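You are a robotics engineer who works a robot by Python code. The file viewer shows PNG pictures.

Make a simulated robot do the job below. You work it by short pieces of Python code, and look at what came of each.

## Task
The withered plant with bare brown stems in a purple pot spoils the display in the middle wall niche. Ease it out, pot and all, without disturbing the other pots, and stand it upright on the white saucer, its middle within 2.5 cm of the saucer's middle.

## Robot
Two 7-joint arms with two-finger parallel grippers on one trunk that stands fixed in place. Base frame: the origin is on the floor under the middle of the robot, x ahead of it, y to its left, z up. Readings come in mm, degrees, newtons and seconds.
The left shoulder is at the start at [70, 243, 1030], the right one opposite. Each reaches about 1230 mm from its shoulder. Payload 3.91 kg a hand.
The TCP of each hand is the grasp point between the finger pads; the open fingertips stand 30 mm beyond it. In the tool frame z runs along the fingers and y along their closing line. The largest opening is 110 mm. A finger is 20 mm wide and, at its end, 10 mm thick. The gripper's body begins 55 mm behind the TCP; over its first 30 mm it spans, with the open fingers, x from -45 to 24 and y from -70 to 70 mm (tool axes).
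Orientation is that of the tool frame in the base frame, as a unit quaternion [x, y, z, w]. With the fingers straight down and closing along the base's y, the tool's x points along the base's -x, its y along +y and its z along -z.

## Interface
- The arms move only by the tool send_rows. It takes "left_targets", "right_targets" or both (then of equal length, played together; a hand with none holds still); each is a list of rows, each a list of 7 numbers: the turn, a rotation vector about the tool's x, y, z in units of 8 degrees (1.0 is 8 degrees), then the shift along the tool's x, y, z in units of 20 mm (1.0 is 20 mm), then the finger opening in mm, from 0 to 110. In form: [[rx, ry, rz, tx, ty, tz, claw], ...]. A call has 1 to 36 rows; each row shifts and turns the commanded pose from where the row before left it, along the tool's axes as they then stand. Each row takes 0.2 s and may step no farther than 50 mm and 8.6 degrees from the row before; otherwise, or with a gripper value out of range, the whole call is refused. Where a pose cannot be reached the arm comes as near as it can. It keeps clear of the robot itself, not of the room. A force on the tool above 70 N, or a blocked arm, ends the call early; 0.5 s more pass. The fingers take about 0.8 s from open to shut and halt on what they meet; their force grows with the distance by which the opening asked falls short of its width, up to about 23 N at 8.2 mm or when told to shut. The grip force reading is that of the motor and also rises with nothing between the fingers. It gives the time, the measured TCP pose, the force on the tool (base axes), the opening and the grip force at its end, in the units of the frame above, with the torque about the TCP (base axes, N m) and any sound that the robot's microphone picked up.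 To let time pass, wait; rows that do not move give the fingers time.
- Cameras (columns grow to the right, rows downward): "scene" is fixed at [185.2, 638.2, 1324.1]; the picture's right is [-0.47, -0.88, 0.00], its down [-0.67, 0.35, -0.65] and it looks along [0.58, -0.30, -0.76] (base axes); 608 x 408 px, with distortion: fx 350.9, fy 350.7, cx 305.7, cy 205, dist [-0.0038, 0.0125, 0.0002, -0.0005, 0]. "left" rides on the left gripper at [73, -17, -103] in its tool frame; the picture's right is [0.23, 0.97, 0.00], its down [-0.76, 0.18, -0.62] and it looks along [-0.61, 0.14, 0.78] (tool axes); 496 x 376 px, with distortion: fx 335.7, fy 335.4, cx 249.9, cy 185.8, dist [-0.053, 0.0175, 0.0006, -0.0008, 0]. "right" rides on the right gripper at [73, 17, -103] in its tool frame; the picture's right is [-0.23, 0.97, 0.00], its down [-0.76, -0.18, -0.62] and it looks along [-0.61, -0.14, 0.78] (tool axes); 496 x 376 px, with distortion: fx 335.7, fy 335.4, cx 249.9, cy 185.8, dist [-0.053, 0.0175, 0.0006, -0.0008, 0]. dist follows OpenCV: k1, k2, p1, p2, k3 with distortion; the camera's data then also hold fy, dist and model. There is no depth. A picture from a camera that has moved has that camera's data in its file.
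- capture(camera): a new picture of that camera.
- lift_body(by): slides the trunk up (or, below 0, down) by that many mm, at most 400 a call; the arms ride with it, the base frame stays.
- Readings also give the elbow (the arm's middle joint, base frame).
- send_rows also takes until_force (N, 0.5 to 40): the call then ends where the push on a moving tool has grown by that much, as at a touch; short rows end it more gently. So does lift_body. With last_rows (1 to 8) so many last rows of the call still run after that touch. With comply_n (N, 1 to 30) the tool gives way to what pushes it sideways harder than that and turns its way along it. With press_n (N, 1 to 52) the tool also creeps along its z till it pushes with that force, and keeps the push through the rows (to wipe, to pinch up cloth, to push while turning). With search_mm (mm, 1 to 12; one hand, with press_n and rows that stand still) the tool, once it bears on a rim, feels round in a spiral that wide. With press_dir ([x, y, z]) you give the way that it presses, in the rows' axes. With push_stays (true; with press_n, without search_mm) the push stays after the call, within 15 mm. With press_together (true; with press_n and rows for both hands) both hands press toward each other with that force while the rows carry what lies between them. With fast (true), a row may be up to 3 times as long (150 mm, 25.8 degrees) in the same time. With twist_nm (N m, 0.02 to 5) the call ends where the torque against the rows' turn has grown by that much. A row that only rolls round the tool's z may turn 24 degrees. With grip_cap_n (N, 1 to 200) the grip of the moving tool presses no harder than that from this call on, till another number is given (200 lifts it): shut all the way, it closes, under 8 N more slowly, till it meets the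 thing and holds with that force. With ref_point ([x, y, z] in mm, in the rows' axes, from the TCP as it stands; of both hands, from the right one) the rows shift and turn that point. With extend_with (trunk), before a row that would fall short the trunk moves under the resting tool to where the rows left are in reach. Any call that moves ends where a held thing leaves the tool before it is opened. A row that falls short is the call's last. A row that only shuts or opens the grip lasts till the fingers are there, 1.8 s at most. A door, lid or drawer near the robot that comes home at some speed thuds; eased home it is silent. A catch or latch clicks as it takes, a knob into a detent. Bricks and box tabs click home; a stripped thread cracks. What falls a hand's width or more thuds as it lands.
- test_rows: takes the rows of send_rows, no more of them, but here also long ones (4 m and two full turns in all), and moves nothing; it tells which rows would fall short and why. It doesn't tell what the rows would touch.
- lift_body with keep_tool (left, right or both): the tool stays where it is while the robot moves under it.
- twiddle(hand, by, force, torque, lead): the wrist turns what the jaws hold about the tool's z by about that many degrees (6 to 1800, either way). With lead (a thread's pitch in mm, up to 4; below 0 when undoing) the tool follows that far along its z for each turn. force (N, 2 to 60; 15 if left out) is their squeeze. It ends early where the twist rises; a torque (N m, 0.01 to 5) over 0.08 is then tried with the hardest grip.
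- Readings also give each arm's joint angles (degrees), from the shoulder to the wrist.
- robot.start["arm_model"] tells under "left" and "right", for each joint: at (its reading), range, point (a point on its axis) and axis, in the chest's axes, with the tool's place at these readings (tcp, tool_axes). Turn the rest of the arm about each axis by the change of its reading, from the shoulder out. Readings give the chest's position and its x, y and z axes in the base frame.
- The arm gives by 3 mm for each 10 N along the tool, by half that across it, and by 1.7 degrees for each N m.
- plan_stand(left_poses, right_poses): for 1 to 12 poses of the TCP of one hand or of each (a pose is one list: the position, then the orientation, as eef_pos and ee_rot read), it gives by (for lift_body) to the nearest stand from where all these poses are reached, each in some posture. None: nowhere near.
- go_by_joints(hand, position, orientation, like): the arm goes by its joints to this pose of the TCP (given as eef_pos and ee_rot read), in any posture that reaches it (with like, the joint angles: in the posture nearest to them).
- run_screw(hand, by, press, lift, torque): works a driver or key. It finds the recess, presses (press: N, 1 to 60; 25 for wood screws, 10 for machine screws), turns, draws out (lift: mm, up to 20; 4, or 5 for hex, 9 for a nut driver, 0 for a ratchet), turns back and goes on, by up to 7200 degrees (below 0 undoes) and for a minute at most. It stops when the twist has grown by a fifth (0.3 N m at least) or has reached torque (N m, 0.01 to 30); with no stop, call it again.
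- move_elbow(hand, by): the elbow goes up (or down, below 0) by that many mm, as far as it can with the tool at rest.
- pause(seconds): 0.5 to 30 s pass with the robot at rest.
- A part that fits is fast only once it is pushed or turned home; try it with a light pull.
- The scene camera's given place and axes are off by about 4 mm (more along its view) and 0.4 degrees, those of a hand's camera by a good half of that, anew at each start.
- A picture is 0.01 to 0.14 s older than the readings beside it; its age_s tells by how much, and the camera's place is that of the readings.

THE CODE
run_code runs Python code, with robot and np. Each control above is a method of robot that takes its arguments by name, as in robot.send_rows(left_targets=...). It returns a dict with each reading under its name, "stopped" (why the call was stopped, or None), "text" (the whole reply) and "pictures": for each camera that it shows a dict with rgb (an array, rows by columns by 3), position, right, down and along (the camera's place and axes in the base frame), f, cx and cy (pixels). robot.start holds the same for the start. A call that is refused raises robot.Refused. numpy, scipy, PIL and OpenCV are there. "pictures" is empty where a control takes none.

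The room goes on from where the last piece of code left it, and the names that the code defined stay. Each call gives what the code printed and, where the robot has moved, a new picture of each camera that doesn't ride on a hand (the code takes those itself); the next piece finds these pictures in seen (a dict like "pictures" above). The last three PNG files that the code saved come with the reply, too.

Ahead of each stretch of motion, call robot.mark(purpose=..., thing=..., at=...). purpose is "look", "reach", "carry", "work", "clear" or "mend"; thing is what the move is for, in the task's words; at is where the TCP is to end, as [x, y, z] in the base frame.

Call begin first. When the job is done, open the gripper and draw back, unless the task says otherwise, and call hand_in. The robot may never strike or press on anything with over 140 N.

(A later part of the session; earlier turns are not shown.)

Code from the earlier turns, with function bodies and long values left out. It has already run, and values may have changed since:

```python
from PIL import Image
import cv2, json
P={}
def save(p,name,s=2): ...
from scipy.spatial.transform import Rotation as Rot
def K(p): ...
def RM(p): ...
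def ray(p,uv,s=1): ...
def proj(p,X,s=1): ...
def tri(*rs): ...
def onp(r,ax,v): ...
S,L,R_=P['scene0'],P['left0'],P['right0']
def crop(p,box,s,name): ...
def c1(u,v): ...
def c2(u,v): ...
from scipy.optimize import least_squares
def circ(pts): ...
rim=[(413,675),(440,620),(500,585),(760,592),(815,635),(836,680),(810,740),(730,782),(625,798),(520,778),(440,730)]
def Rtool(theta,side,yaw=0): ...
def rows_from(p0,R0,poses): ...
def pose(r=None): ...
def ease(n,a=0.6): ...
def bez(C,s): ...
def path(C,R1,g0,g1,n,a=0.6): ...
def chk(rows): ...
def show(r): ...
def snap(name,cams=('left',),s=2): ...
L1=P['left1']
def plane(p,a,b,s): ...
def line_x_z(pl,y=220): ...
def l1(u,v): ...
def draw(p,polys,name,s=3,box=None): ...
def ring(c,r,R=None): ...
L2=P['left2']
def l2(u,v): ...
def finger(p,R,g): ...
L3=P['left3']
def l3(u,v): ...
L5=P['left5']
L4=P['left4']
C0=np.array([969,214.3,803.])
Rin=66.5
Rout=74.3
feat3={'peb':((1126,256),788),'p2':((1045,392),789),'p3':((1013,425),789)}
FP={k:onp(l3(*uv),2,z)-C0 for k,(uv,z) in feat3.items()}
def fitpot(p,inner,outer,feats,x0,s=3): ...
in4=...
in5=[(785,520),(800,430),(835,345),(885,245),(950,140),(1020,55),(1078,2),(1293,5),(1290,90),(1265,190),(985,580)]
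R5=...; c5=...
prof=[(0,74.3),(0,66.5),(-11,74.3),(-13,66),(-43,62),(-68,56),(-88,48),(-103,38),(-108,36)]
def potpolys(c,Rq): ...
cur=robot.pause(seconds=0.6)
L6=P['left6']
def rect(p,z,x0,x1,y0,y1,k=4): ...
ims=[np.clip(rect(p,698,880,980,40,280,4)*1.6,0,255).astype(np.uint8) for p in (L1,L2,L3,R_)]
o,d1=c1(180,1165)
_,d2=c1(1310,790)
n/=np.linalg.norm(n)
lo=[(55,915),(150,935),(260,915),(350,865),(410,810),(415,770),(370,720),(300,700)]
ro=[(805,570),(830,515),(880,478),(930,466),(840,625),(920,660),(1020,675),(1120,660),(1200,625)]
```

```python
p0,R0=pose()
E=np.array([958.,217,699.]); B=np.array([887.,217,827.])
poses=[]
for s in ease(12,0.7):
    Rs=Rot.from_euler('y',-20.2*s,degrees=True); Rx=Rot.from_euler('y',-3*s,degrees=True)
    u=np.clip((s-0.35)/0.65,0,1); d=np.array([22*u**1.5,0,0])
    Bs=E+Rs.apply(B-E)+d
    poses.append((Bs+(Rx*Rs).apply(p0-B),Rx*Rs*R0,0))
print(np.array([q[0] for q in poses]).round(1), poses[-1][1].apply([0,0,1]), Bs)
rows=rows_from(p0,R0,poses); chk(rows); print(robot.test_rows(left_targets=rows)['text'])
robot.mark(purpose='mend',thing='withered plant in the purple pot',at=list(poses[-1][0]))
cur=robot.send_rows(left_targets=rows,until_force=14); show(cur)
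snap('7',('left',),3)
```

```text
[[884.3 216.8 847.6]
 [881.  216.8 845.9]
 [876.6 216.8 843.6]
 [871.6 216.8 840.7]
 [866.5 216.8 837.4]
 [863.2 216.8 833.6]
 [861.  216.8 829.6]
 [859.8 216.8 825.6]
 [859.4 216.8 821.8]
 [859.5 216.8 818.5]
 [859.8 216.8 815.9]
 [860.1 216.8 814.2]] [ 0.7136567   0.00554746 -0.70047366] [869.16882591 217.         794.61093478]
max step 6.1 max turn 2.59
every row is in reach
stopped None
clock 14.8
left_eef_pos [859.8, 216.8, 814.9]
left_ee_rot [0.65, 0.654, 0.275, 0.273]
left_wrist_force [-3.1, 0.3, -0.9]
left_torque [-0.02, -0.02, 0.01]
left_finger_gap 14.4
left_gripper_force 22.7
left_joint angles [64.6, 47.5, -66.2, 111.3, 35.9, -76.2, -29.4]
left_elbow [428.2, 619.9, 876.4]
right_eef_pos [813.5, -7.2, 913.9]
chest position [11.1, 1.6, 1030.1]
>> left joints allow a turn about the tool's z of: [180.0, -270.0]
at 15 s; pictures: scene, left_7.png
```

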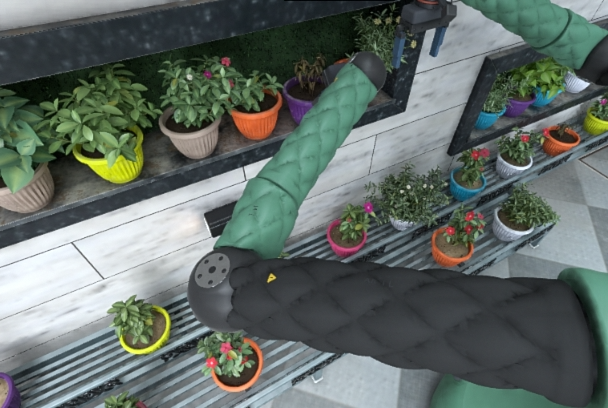

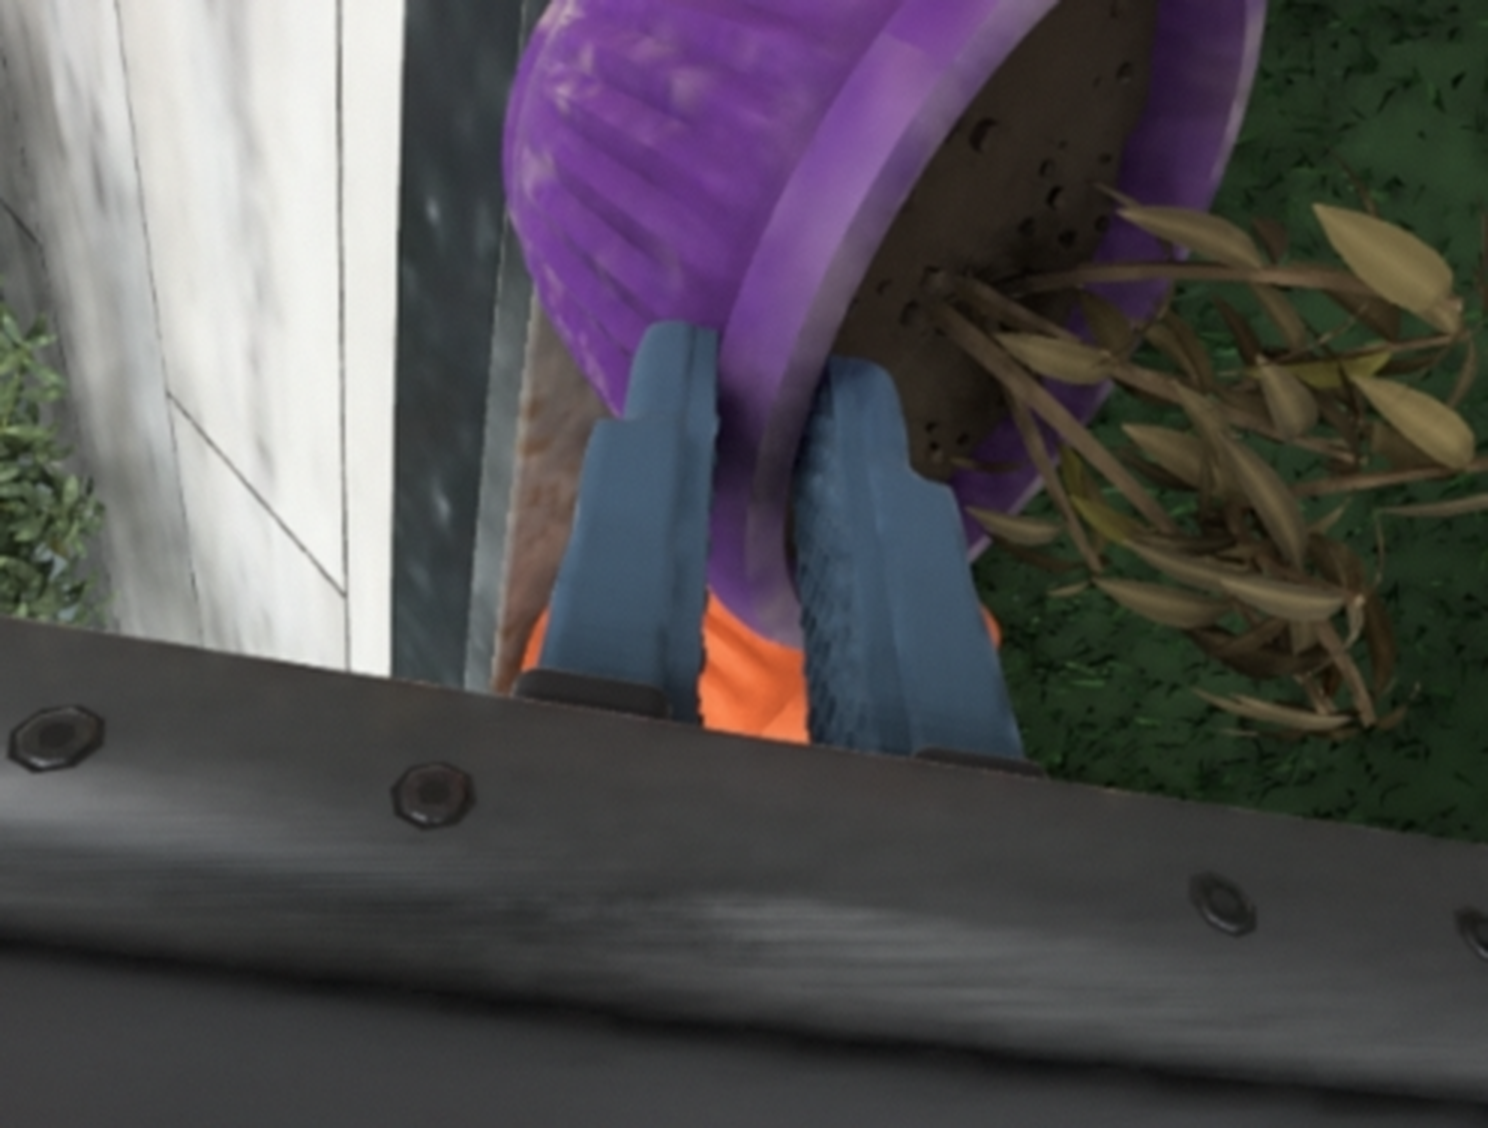

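```python
L7=P['left7']
in7=[(783,520),(797,430),(830,340),(880,240),(940,135),(1000,58),(1058,2),(1248,5),(1243,90),(1215,180),(975,550),(1025,497)]
c7,R7=fitpot(L7,in7,[(1267,10),(1255,90),(1222,185)],{'peb':(986,135),'p2':(935,280),'p3':(912,311)},[945,220,803,0,0.0,0.15])
p,R=pose()
A=c7+R7.apply([0,0,0]); ax=R7.apply([0,0,1]); e=np.array([-1,0,0.]); e-=ax*(e@ax); e/=np.linalg.norm(e)
print('A in tool',R.inv().apply(c7+e*66.5+[-2,2,0]-p).round(1),'B in tool',R.inv().apply(c7+e*74.5-ax*11+[-2,2,0]-p).round(1))
S7=robot.capture(camera='scene')['pictures']['scene']
draw(S7,potpolys(c7,R7),'c1.png',10,(260,40,350,135))
```

```text
centre [946.5 221.1 803.7] rot [0.  0.6 8. ] axis [0.011 0.    1.   ] rms 1.8
A in tool [ 6.2  5.3 20.3] B in tool [ 6.2 -8.2 22.2]
at 15 s; pictures: c1.png
```

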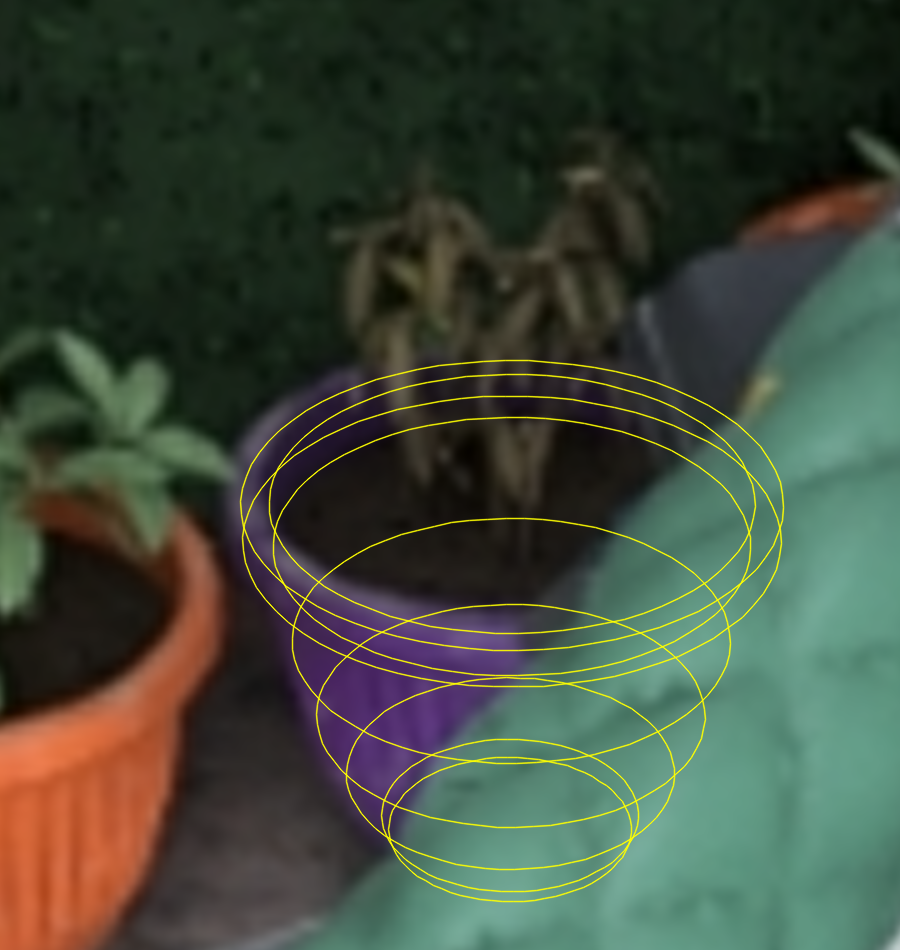

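```python
robot.mark(purpose='mend',thing='withered plant in the purple pot',at=[866,222,799])
rows=[[0,0,0,0,0,0,29],[0,0,0,2.5/20,-3.5/20,2/20,29],[0,0,0,2.5/20,-3/20,3/20,29],[0,0,0,0,-1/20,3/20,29],[0,0,0,0,0,2.5/20,29],[0,0,0,0,0,2/20,29],[0,0,0,0,0,1.5/20,29]]
cur=robot.send_rows(left_targets=rows[:1])
print(cur['left_wrist_force'],cur['left_eef_pos'],cur['left_finger_gap'])
cur=robot.send_rows(left_targets=rows[1:],until_force=2.5); show(cur)
snap('8',('left',),3)
```

```text
[-0.4, -0.2, 0.6] [857.9, 217.4, 815.3] 29.5
stopped None
clock 17.8
left_eef_pos [864.3, 222.2, 797.1]
left_ee_rot [0.651, 0.653, 0.274, 0.273]
left_wrist_force [0.8, 0.9, -0.4]
left_torque [0.0, 0.0, -0.02]
left_finger_gap 29.5
left_gripper_force 0.1
left_joint angles [63.6, 47.6, -66.4, 110.2, 35.3, -74.5, -29.8]
left_elbow [425.9, 620.6, 873.0]
right_eef_pos [813.5, -7.2, 913.9]
chest position [11.2, 1.6, 1030.1]
>> left joints allow a turn about the tool's z of: [180.0, -270.0]
at 18 s; pictures: scene, left_8.png
```

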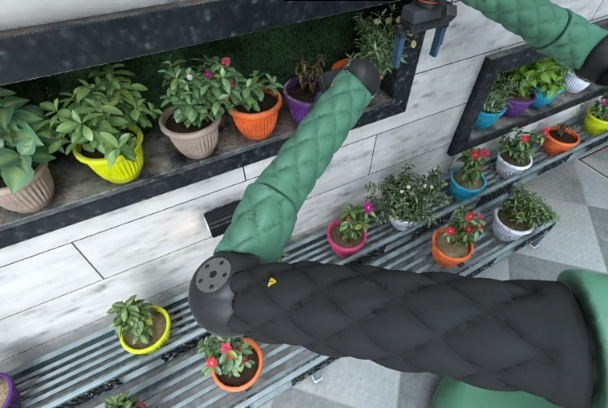

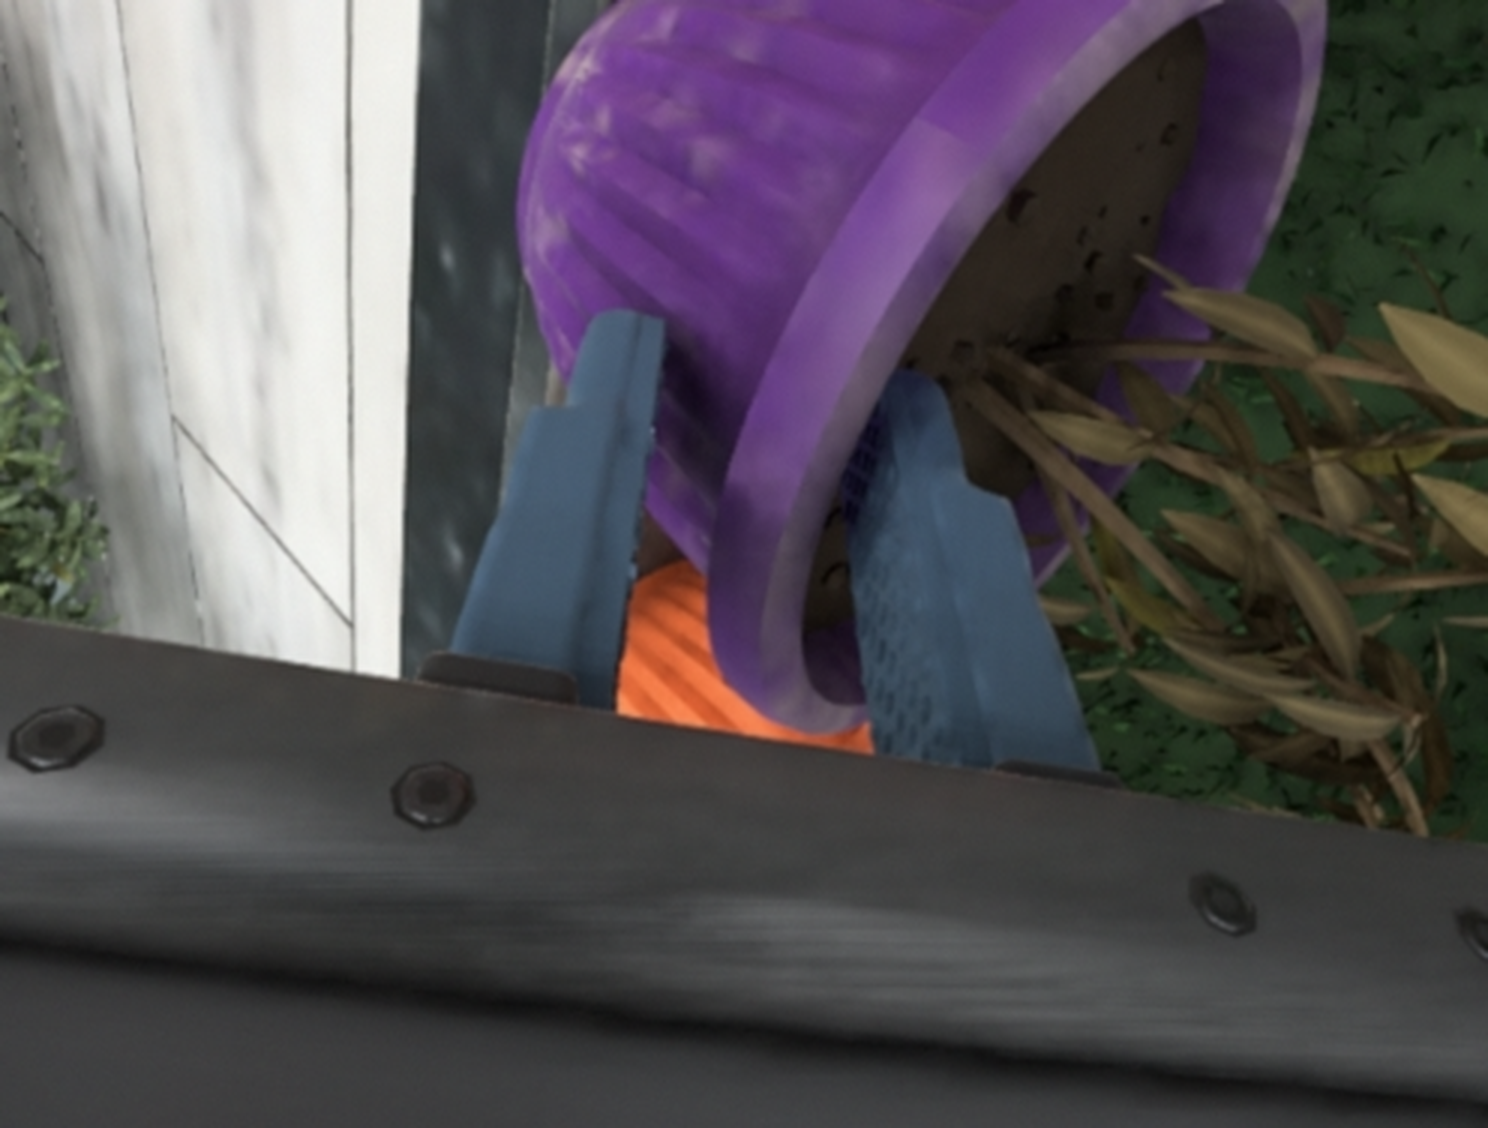

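```python
L8=P['left8']
in8=[(802,640),(812,570),(845,480),(885,385),(945,280),(1010,190),(1080,105),(1150,40),(1220,3),(1265,2),(1295,35),(1301,90),(1285,180),(815,688),(850,705)]
c8,R8=fitpot(L8,in8,[(1327,20),(1320,100),(1290,195),(850,730)],{'peb':(1021,205),'p2':(965,350)},[945,220,803,0,0.0,0.15])
def rel(c,Rq):
    p,R=pose(); ax=Rq.apply([0,0,1]); e=-R.apply([0,1,0]); e-=ax*(e@ax); e/=np.linalg.norm(e)
    f=lambda r,z:R.inv().apply(c+e*r+ax*z+[-2,2,0]-p).round(1)
    print('A',f(66.5,0),'B',f(74.5,-11),'wall',f(65,-25),f(63,-40),'soil',f(50,-16),'rel angle',np.degrees(np.arccos(-ax@R.apply([0,0,1]))).round(1),'tilt',np.degrees(np.arccos(ax[2])).round(1))
rel(c8,R8)
draw(L8,potpolys(c8,R8),'c1.png',3)
```

```text
centre [942.5 221.9 804.1] rot [-0.3 -0.3  8.6] axis [-0.006  0.004  1.   ] rms 2.1
A [ 1.7 11.5  2.4] B [ 1.7 -2.   4.4] wall [ 1.6 -5.2 21. ] [  1.6 -14.4  33. ] soil [ 1.6 11.8 25.3] rel angle 45.2 tilt 0.4
at 18 s; pictures: c1.png
```

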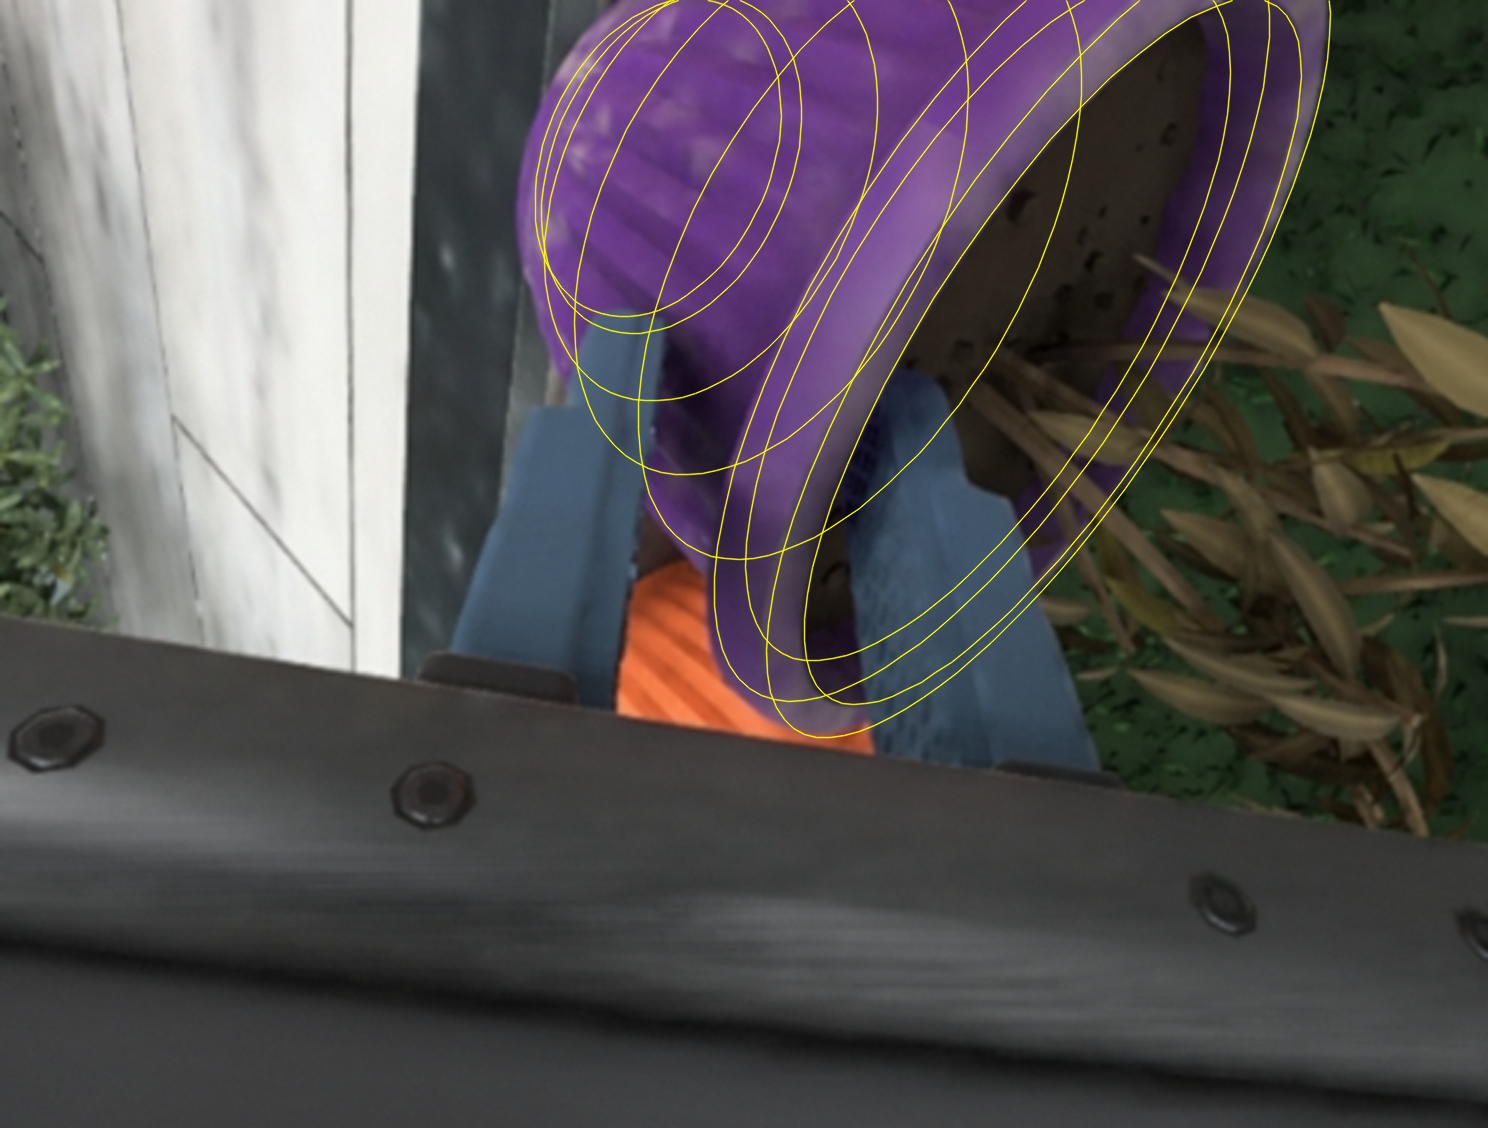

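```python
robot.mark(purpose='mend',thing='withered plant in the purple pot',at=list(pose()[0]))
cur=robot.send_rows(left_targets=[[0,0,0,0,0,0,0],[0,0,0,0,0,0,0],[0,0,0,0,0,0,0]]); show(cur)
snap('9',('left',),3)
p,R=pose()
rows=path([p+[-1,0,16]],R,0,0,5,a=0.9)+[[0,0,0,0,0,0,0]]*3
robot.mark(purpose='carry',thing='withered plant in the purple pot',at=list(p+[-1,0,16]))
cur=robot.send_rows(left_targets=rows); show(cur)
snap('10',('left',),3)
```

```text
stopped None
clock 18.8
left_eef_pos [863.5, 222.5, 800.3]
left_ee_rot [0.653, 0.654, 0.27, 0.27]
left_wrist_force [-2.7, 0.9, 4.7]
left_torque [0.04, 0.37, -0.06]
left_finger_gap 16.2
left_gripper_force 23.2
left_joint angles [63.8, 47.6, -66.3, 110.2, 36.2, -74.9, -30.1]
left_elbow [423.5, 620.8, 871.5]
right_eef_pos [813.4, -7.3, 913.9]
chest position [10.6, 1.5, 1030.2]
>> left joints allow a turn about the tool's z of: [180.0, -270.0]
stopped None
clock 20.5
left_eef_pos [864.6, 222.5, 811.6]
left_ee_rot [0.652, 0.656, 0.268, 0.269]
left_wrist_force [0.4, -0.1, -7.7]
left_torque [0.0, 0.43, 0.02]
left_finger_gap 14.6
left_gripper_force 22.9
left_joint angles [64.6, 47.5, -65.8, 110.4, 37.1, -75.9, -30.4]
left_elbow [428.9, 617.0, 878.2]
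right_eef_pos [813.6, -7.2, 914.0]
chest position [12.3, 2.2, 1029.6]
>> left joints allow a turn about the tool's z of: [180.0, -270.0]
at 21 s; pictures: scene, left_9.png, left_10.png
```

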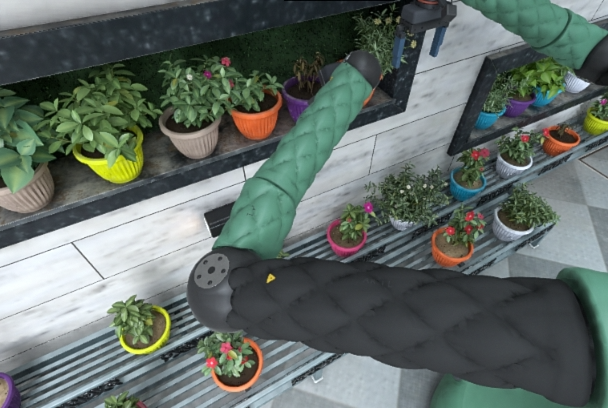

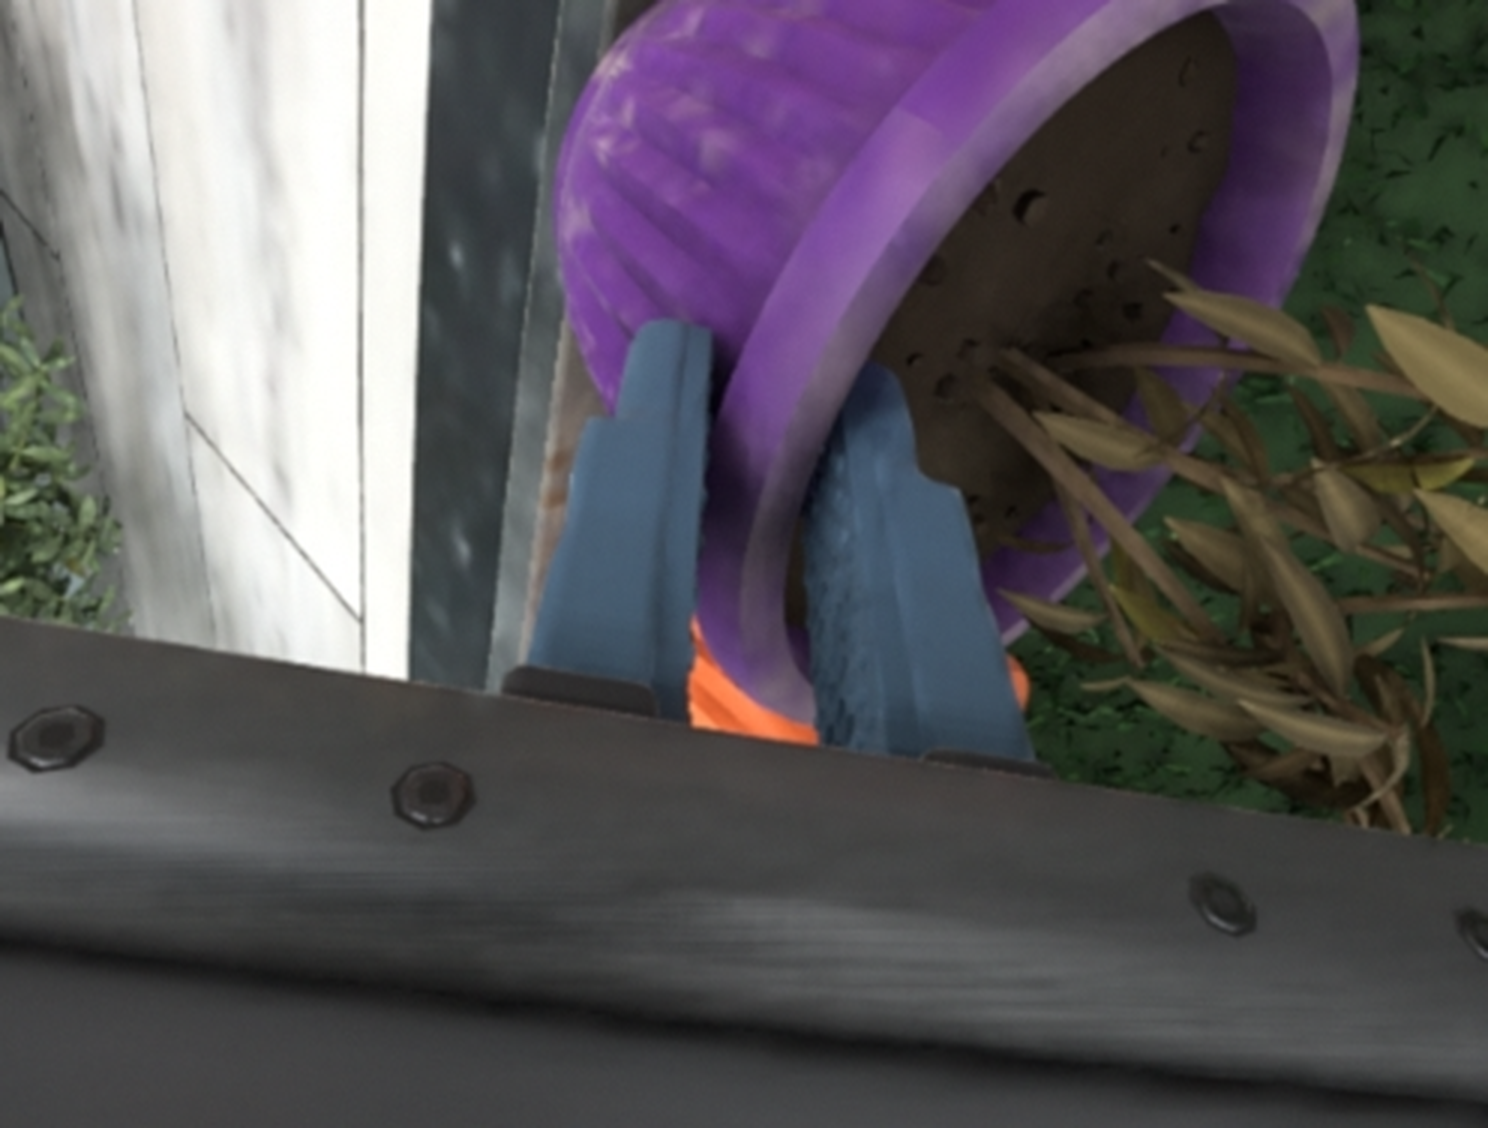

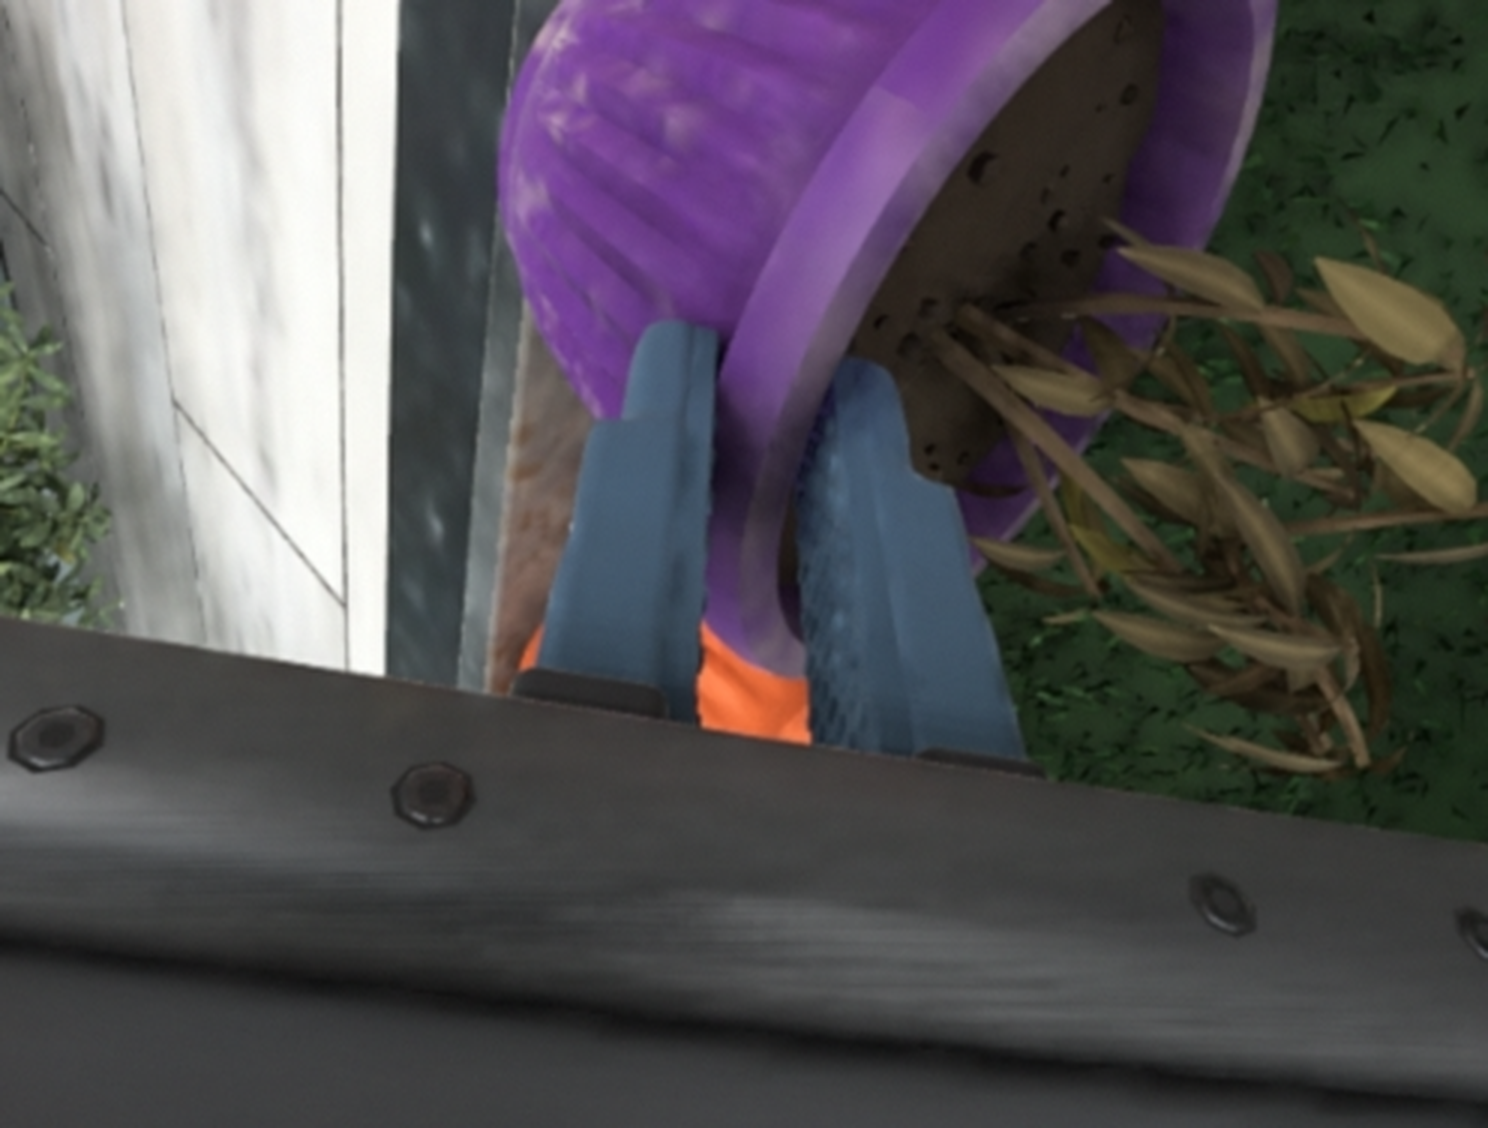

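```python
L9=P['left9'];L10=P['left10']
in9=[(783,600),(797,510),(835,415),(880,335),(940,240),(1010,155),(1090,75),(1160,28),(1230,2),(1290,8),(1322,45),(1332,110),(1315,200),(795,670),(1040,605)]
c9,R9=fitpot(L9,in9,[(1359,30),(1352,120),(1318,215)],{'peb':(1031,207),'p2':(972,350),'p3':(947,386)},[945,220,803,0,0.0,0.15])
in10=[(777,560),(790,470),(825,380),(870,290),(935,185),(1005,100),(1070,40),(1125,2),(1255,10),(1250,100),(1225,190),(790,630),(985,555)]
c10,R10=fitpot(L10,in10,[(1277,20),(1262,110),(1230,195)],{'peb':(984,168),'p2':(932,308),'p3':(911,345)},[945,220,803,0,0.0,0.15])
rel(c10,R10)
print([ (c10+R10.apply([r_,0,-103])).round(1) for r_ in (-40,40)])
draw(L10,potpolys(c10,R10),'c1.png',3)
S10=robot.capture(camera='scene')['pictures']['scene']
a=cv2.resize(S7['rgb'][40:135,260:350],None,fx=8,fy=8,interpolation=cv2.INTER_CUBIC);b=cv2.resize(S10['rgb'][40:135,260:350],None,fx=8,fy=8,interpolation=cv2.INTER_CUBIC)
Image.fromarray(np.hstack([a,b])).save('c2.png')
```

```text
centre [939.6 221.8 806.2] rot [-0.3 -4.8  7.6] axis [-0.084 -0.001  0.996] rms 1.7
centre [948.9 222.4 802.7] rot [1.6 1.2 9.3] axis [ 0.024 -0.026  0.999] rms 2.4
A [-0.5  6.1 16.4] B [-0.4 -7.4 18.3] wall [  0.3 -10.9  34.8] [  0.8 -20.2  46.7] soil [ 0.5  6.  39.3] rel angle 46.0 tilt 2.0
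[array([907. , 218.5, 700.5]), array([985.9, 231.5, 699. ])]
at 21 s; pictures: c1.png, c2.png
```

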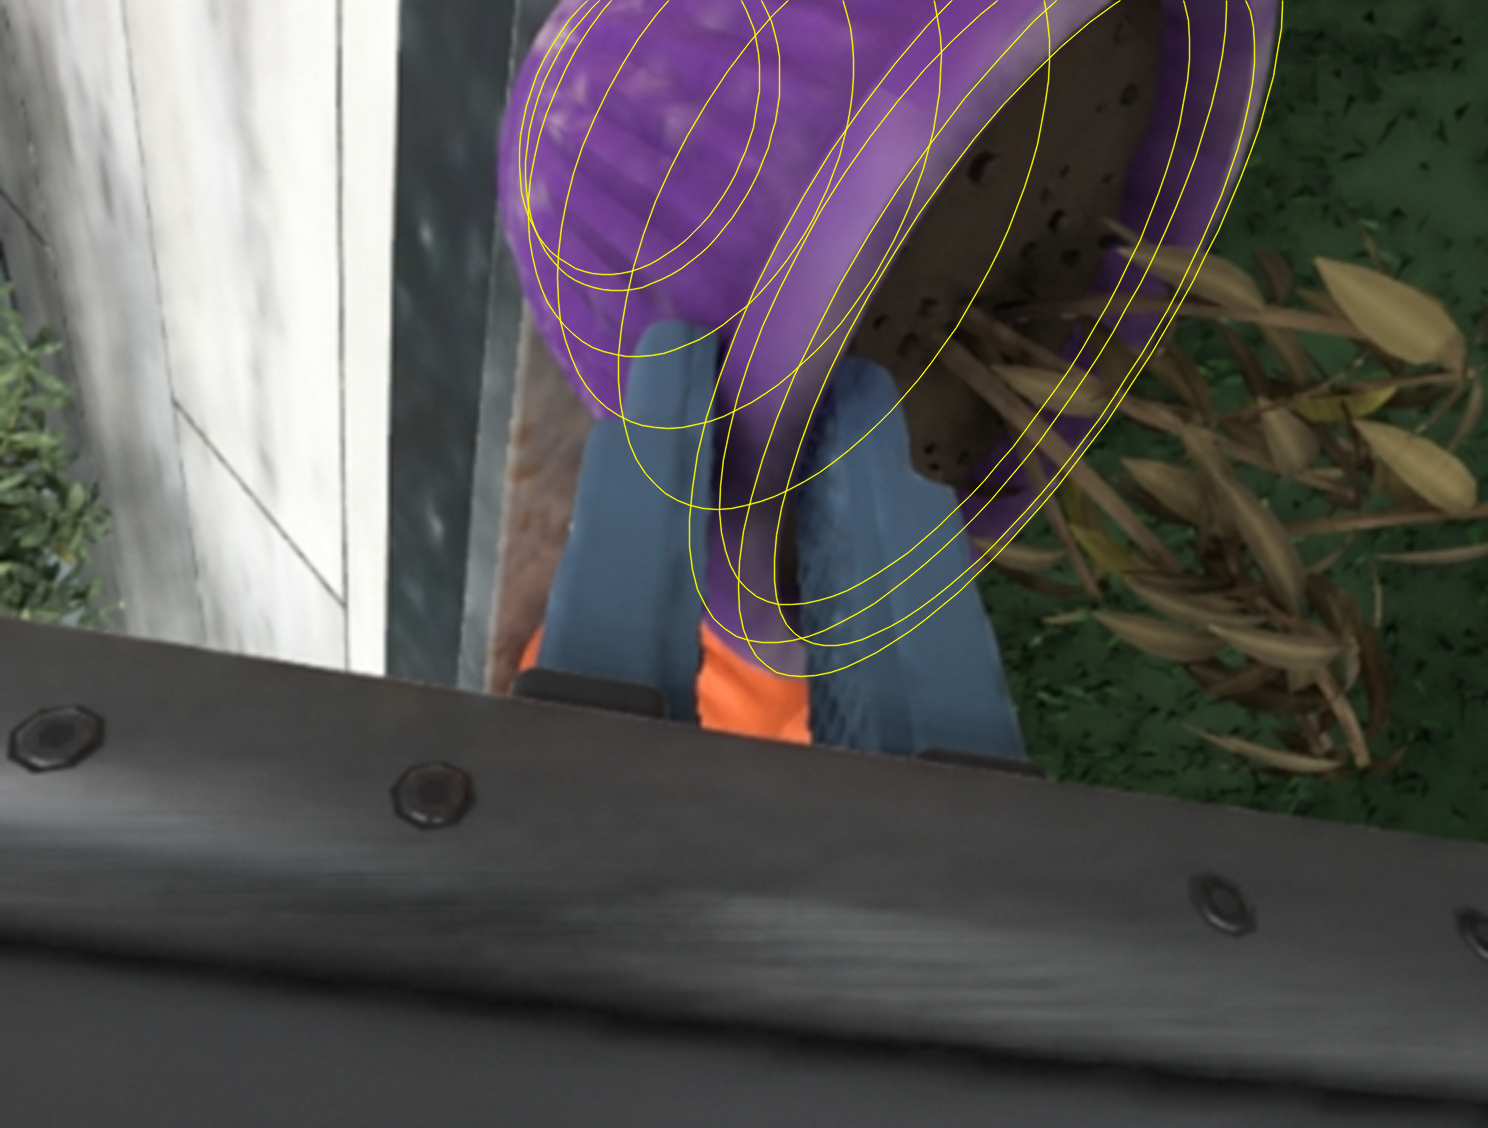

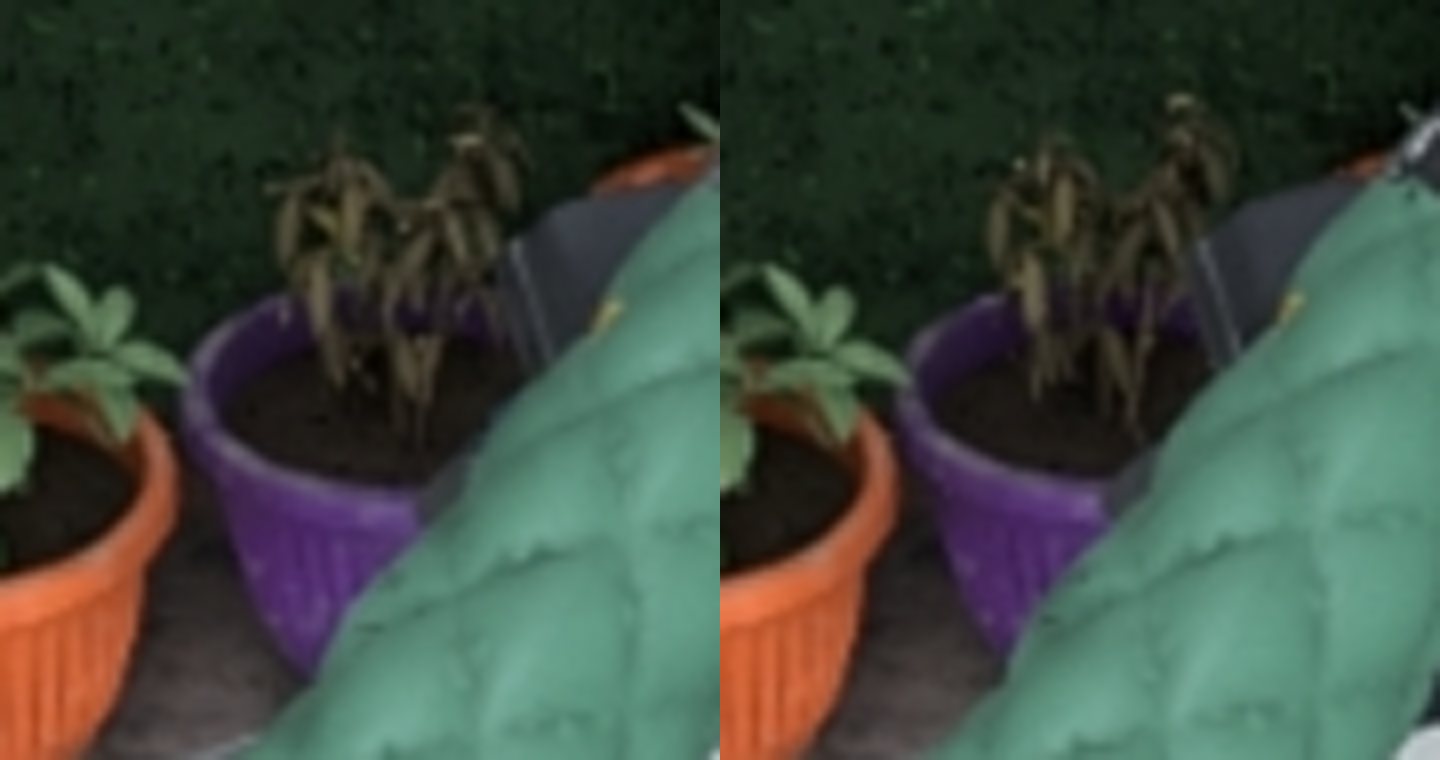

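```python
def rr(u,v): return ray(R_,(u+280*6,v+40*6),6)
ro_in=[(345,745),(420,718),(520,705),(620,712),(715,735)]
ro_out=[(215,740),(300,700),(400,668),(520,650),(620,652),(685,662)]
ro_l2=[(765,735),(800,712),(850,692),(890,682)]
ro_l1=[(755,735),(790,685),(840,638),(900,596)]
ro_s_in=[(835,575),(850,610),(920,645),(1020,657),(1120,640),(1190,612),(850,530),(900,490)]
def fitnb(data,x0,z=None):
    def res(q):
        zz=q[3] if z is None else z
        return np.array([np.linalg.norm(onp(r,2,zz)[:2]-q[:2])-q[2]-dr for r,dr in data])
    r=least_squares(res,x0,diff_step=1e-2); return r.x.round(1),np.abs(r.fun).max().round(1)
data=[(rr(*q),0) for q in ro_in]+[(rr(*q),8) for q in ro_out]+[(l2(*q),0) for q in ro_l2]+[(ray(L1,q,3),0) for q in ro_l1]
for z in (800,805,810): print(z,fitnb(data,[975,55,68,z],z), 'scene',circ([onp(c1(*q),2,z) for q in ro])[0],circ([onp(c1(*q),2,z) for q in lo])[0],circ([onp(c1(*q),2,z) for q in rim])[0])
S1=P['scene1'];S6=P['scene6']
crop(S1,(270,330,400,408),10,'c1.png')
crop(S,(470,190,608,290),10,'c2.png')
draw(S,[(ring([975,381,803],74),(255,255,0)),(ring([978,53,803],77),(255,255,0)),(ring([974,216,803],74),(255,255,0))],'c3.png',8,(215,35,395,145))
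```

```text
800 (array([960.6,  51. ,  60.6, 800. ]), np.float64(7.1)) scene [982.8  49.6  77.2] [980.3 378.7  74.2] [980.5 212.4  75.1]
805 (array([965. ,  50.8,  68.6, 805. ]), np.float64(4.8)) scene [975.2  55.2  76.5] [972.7 381.2  73.5] [972.9 216.4  74.4]
810 (array([969.8,  51.4,  77. , 810. ]), np.float64(3.3)) scene [967.5  60.8  75.7] [965.2 383.7  72.8] [965.3 220.5  73.7]
at 21 s; pictures: c1.png, c2.png, c3.png
```

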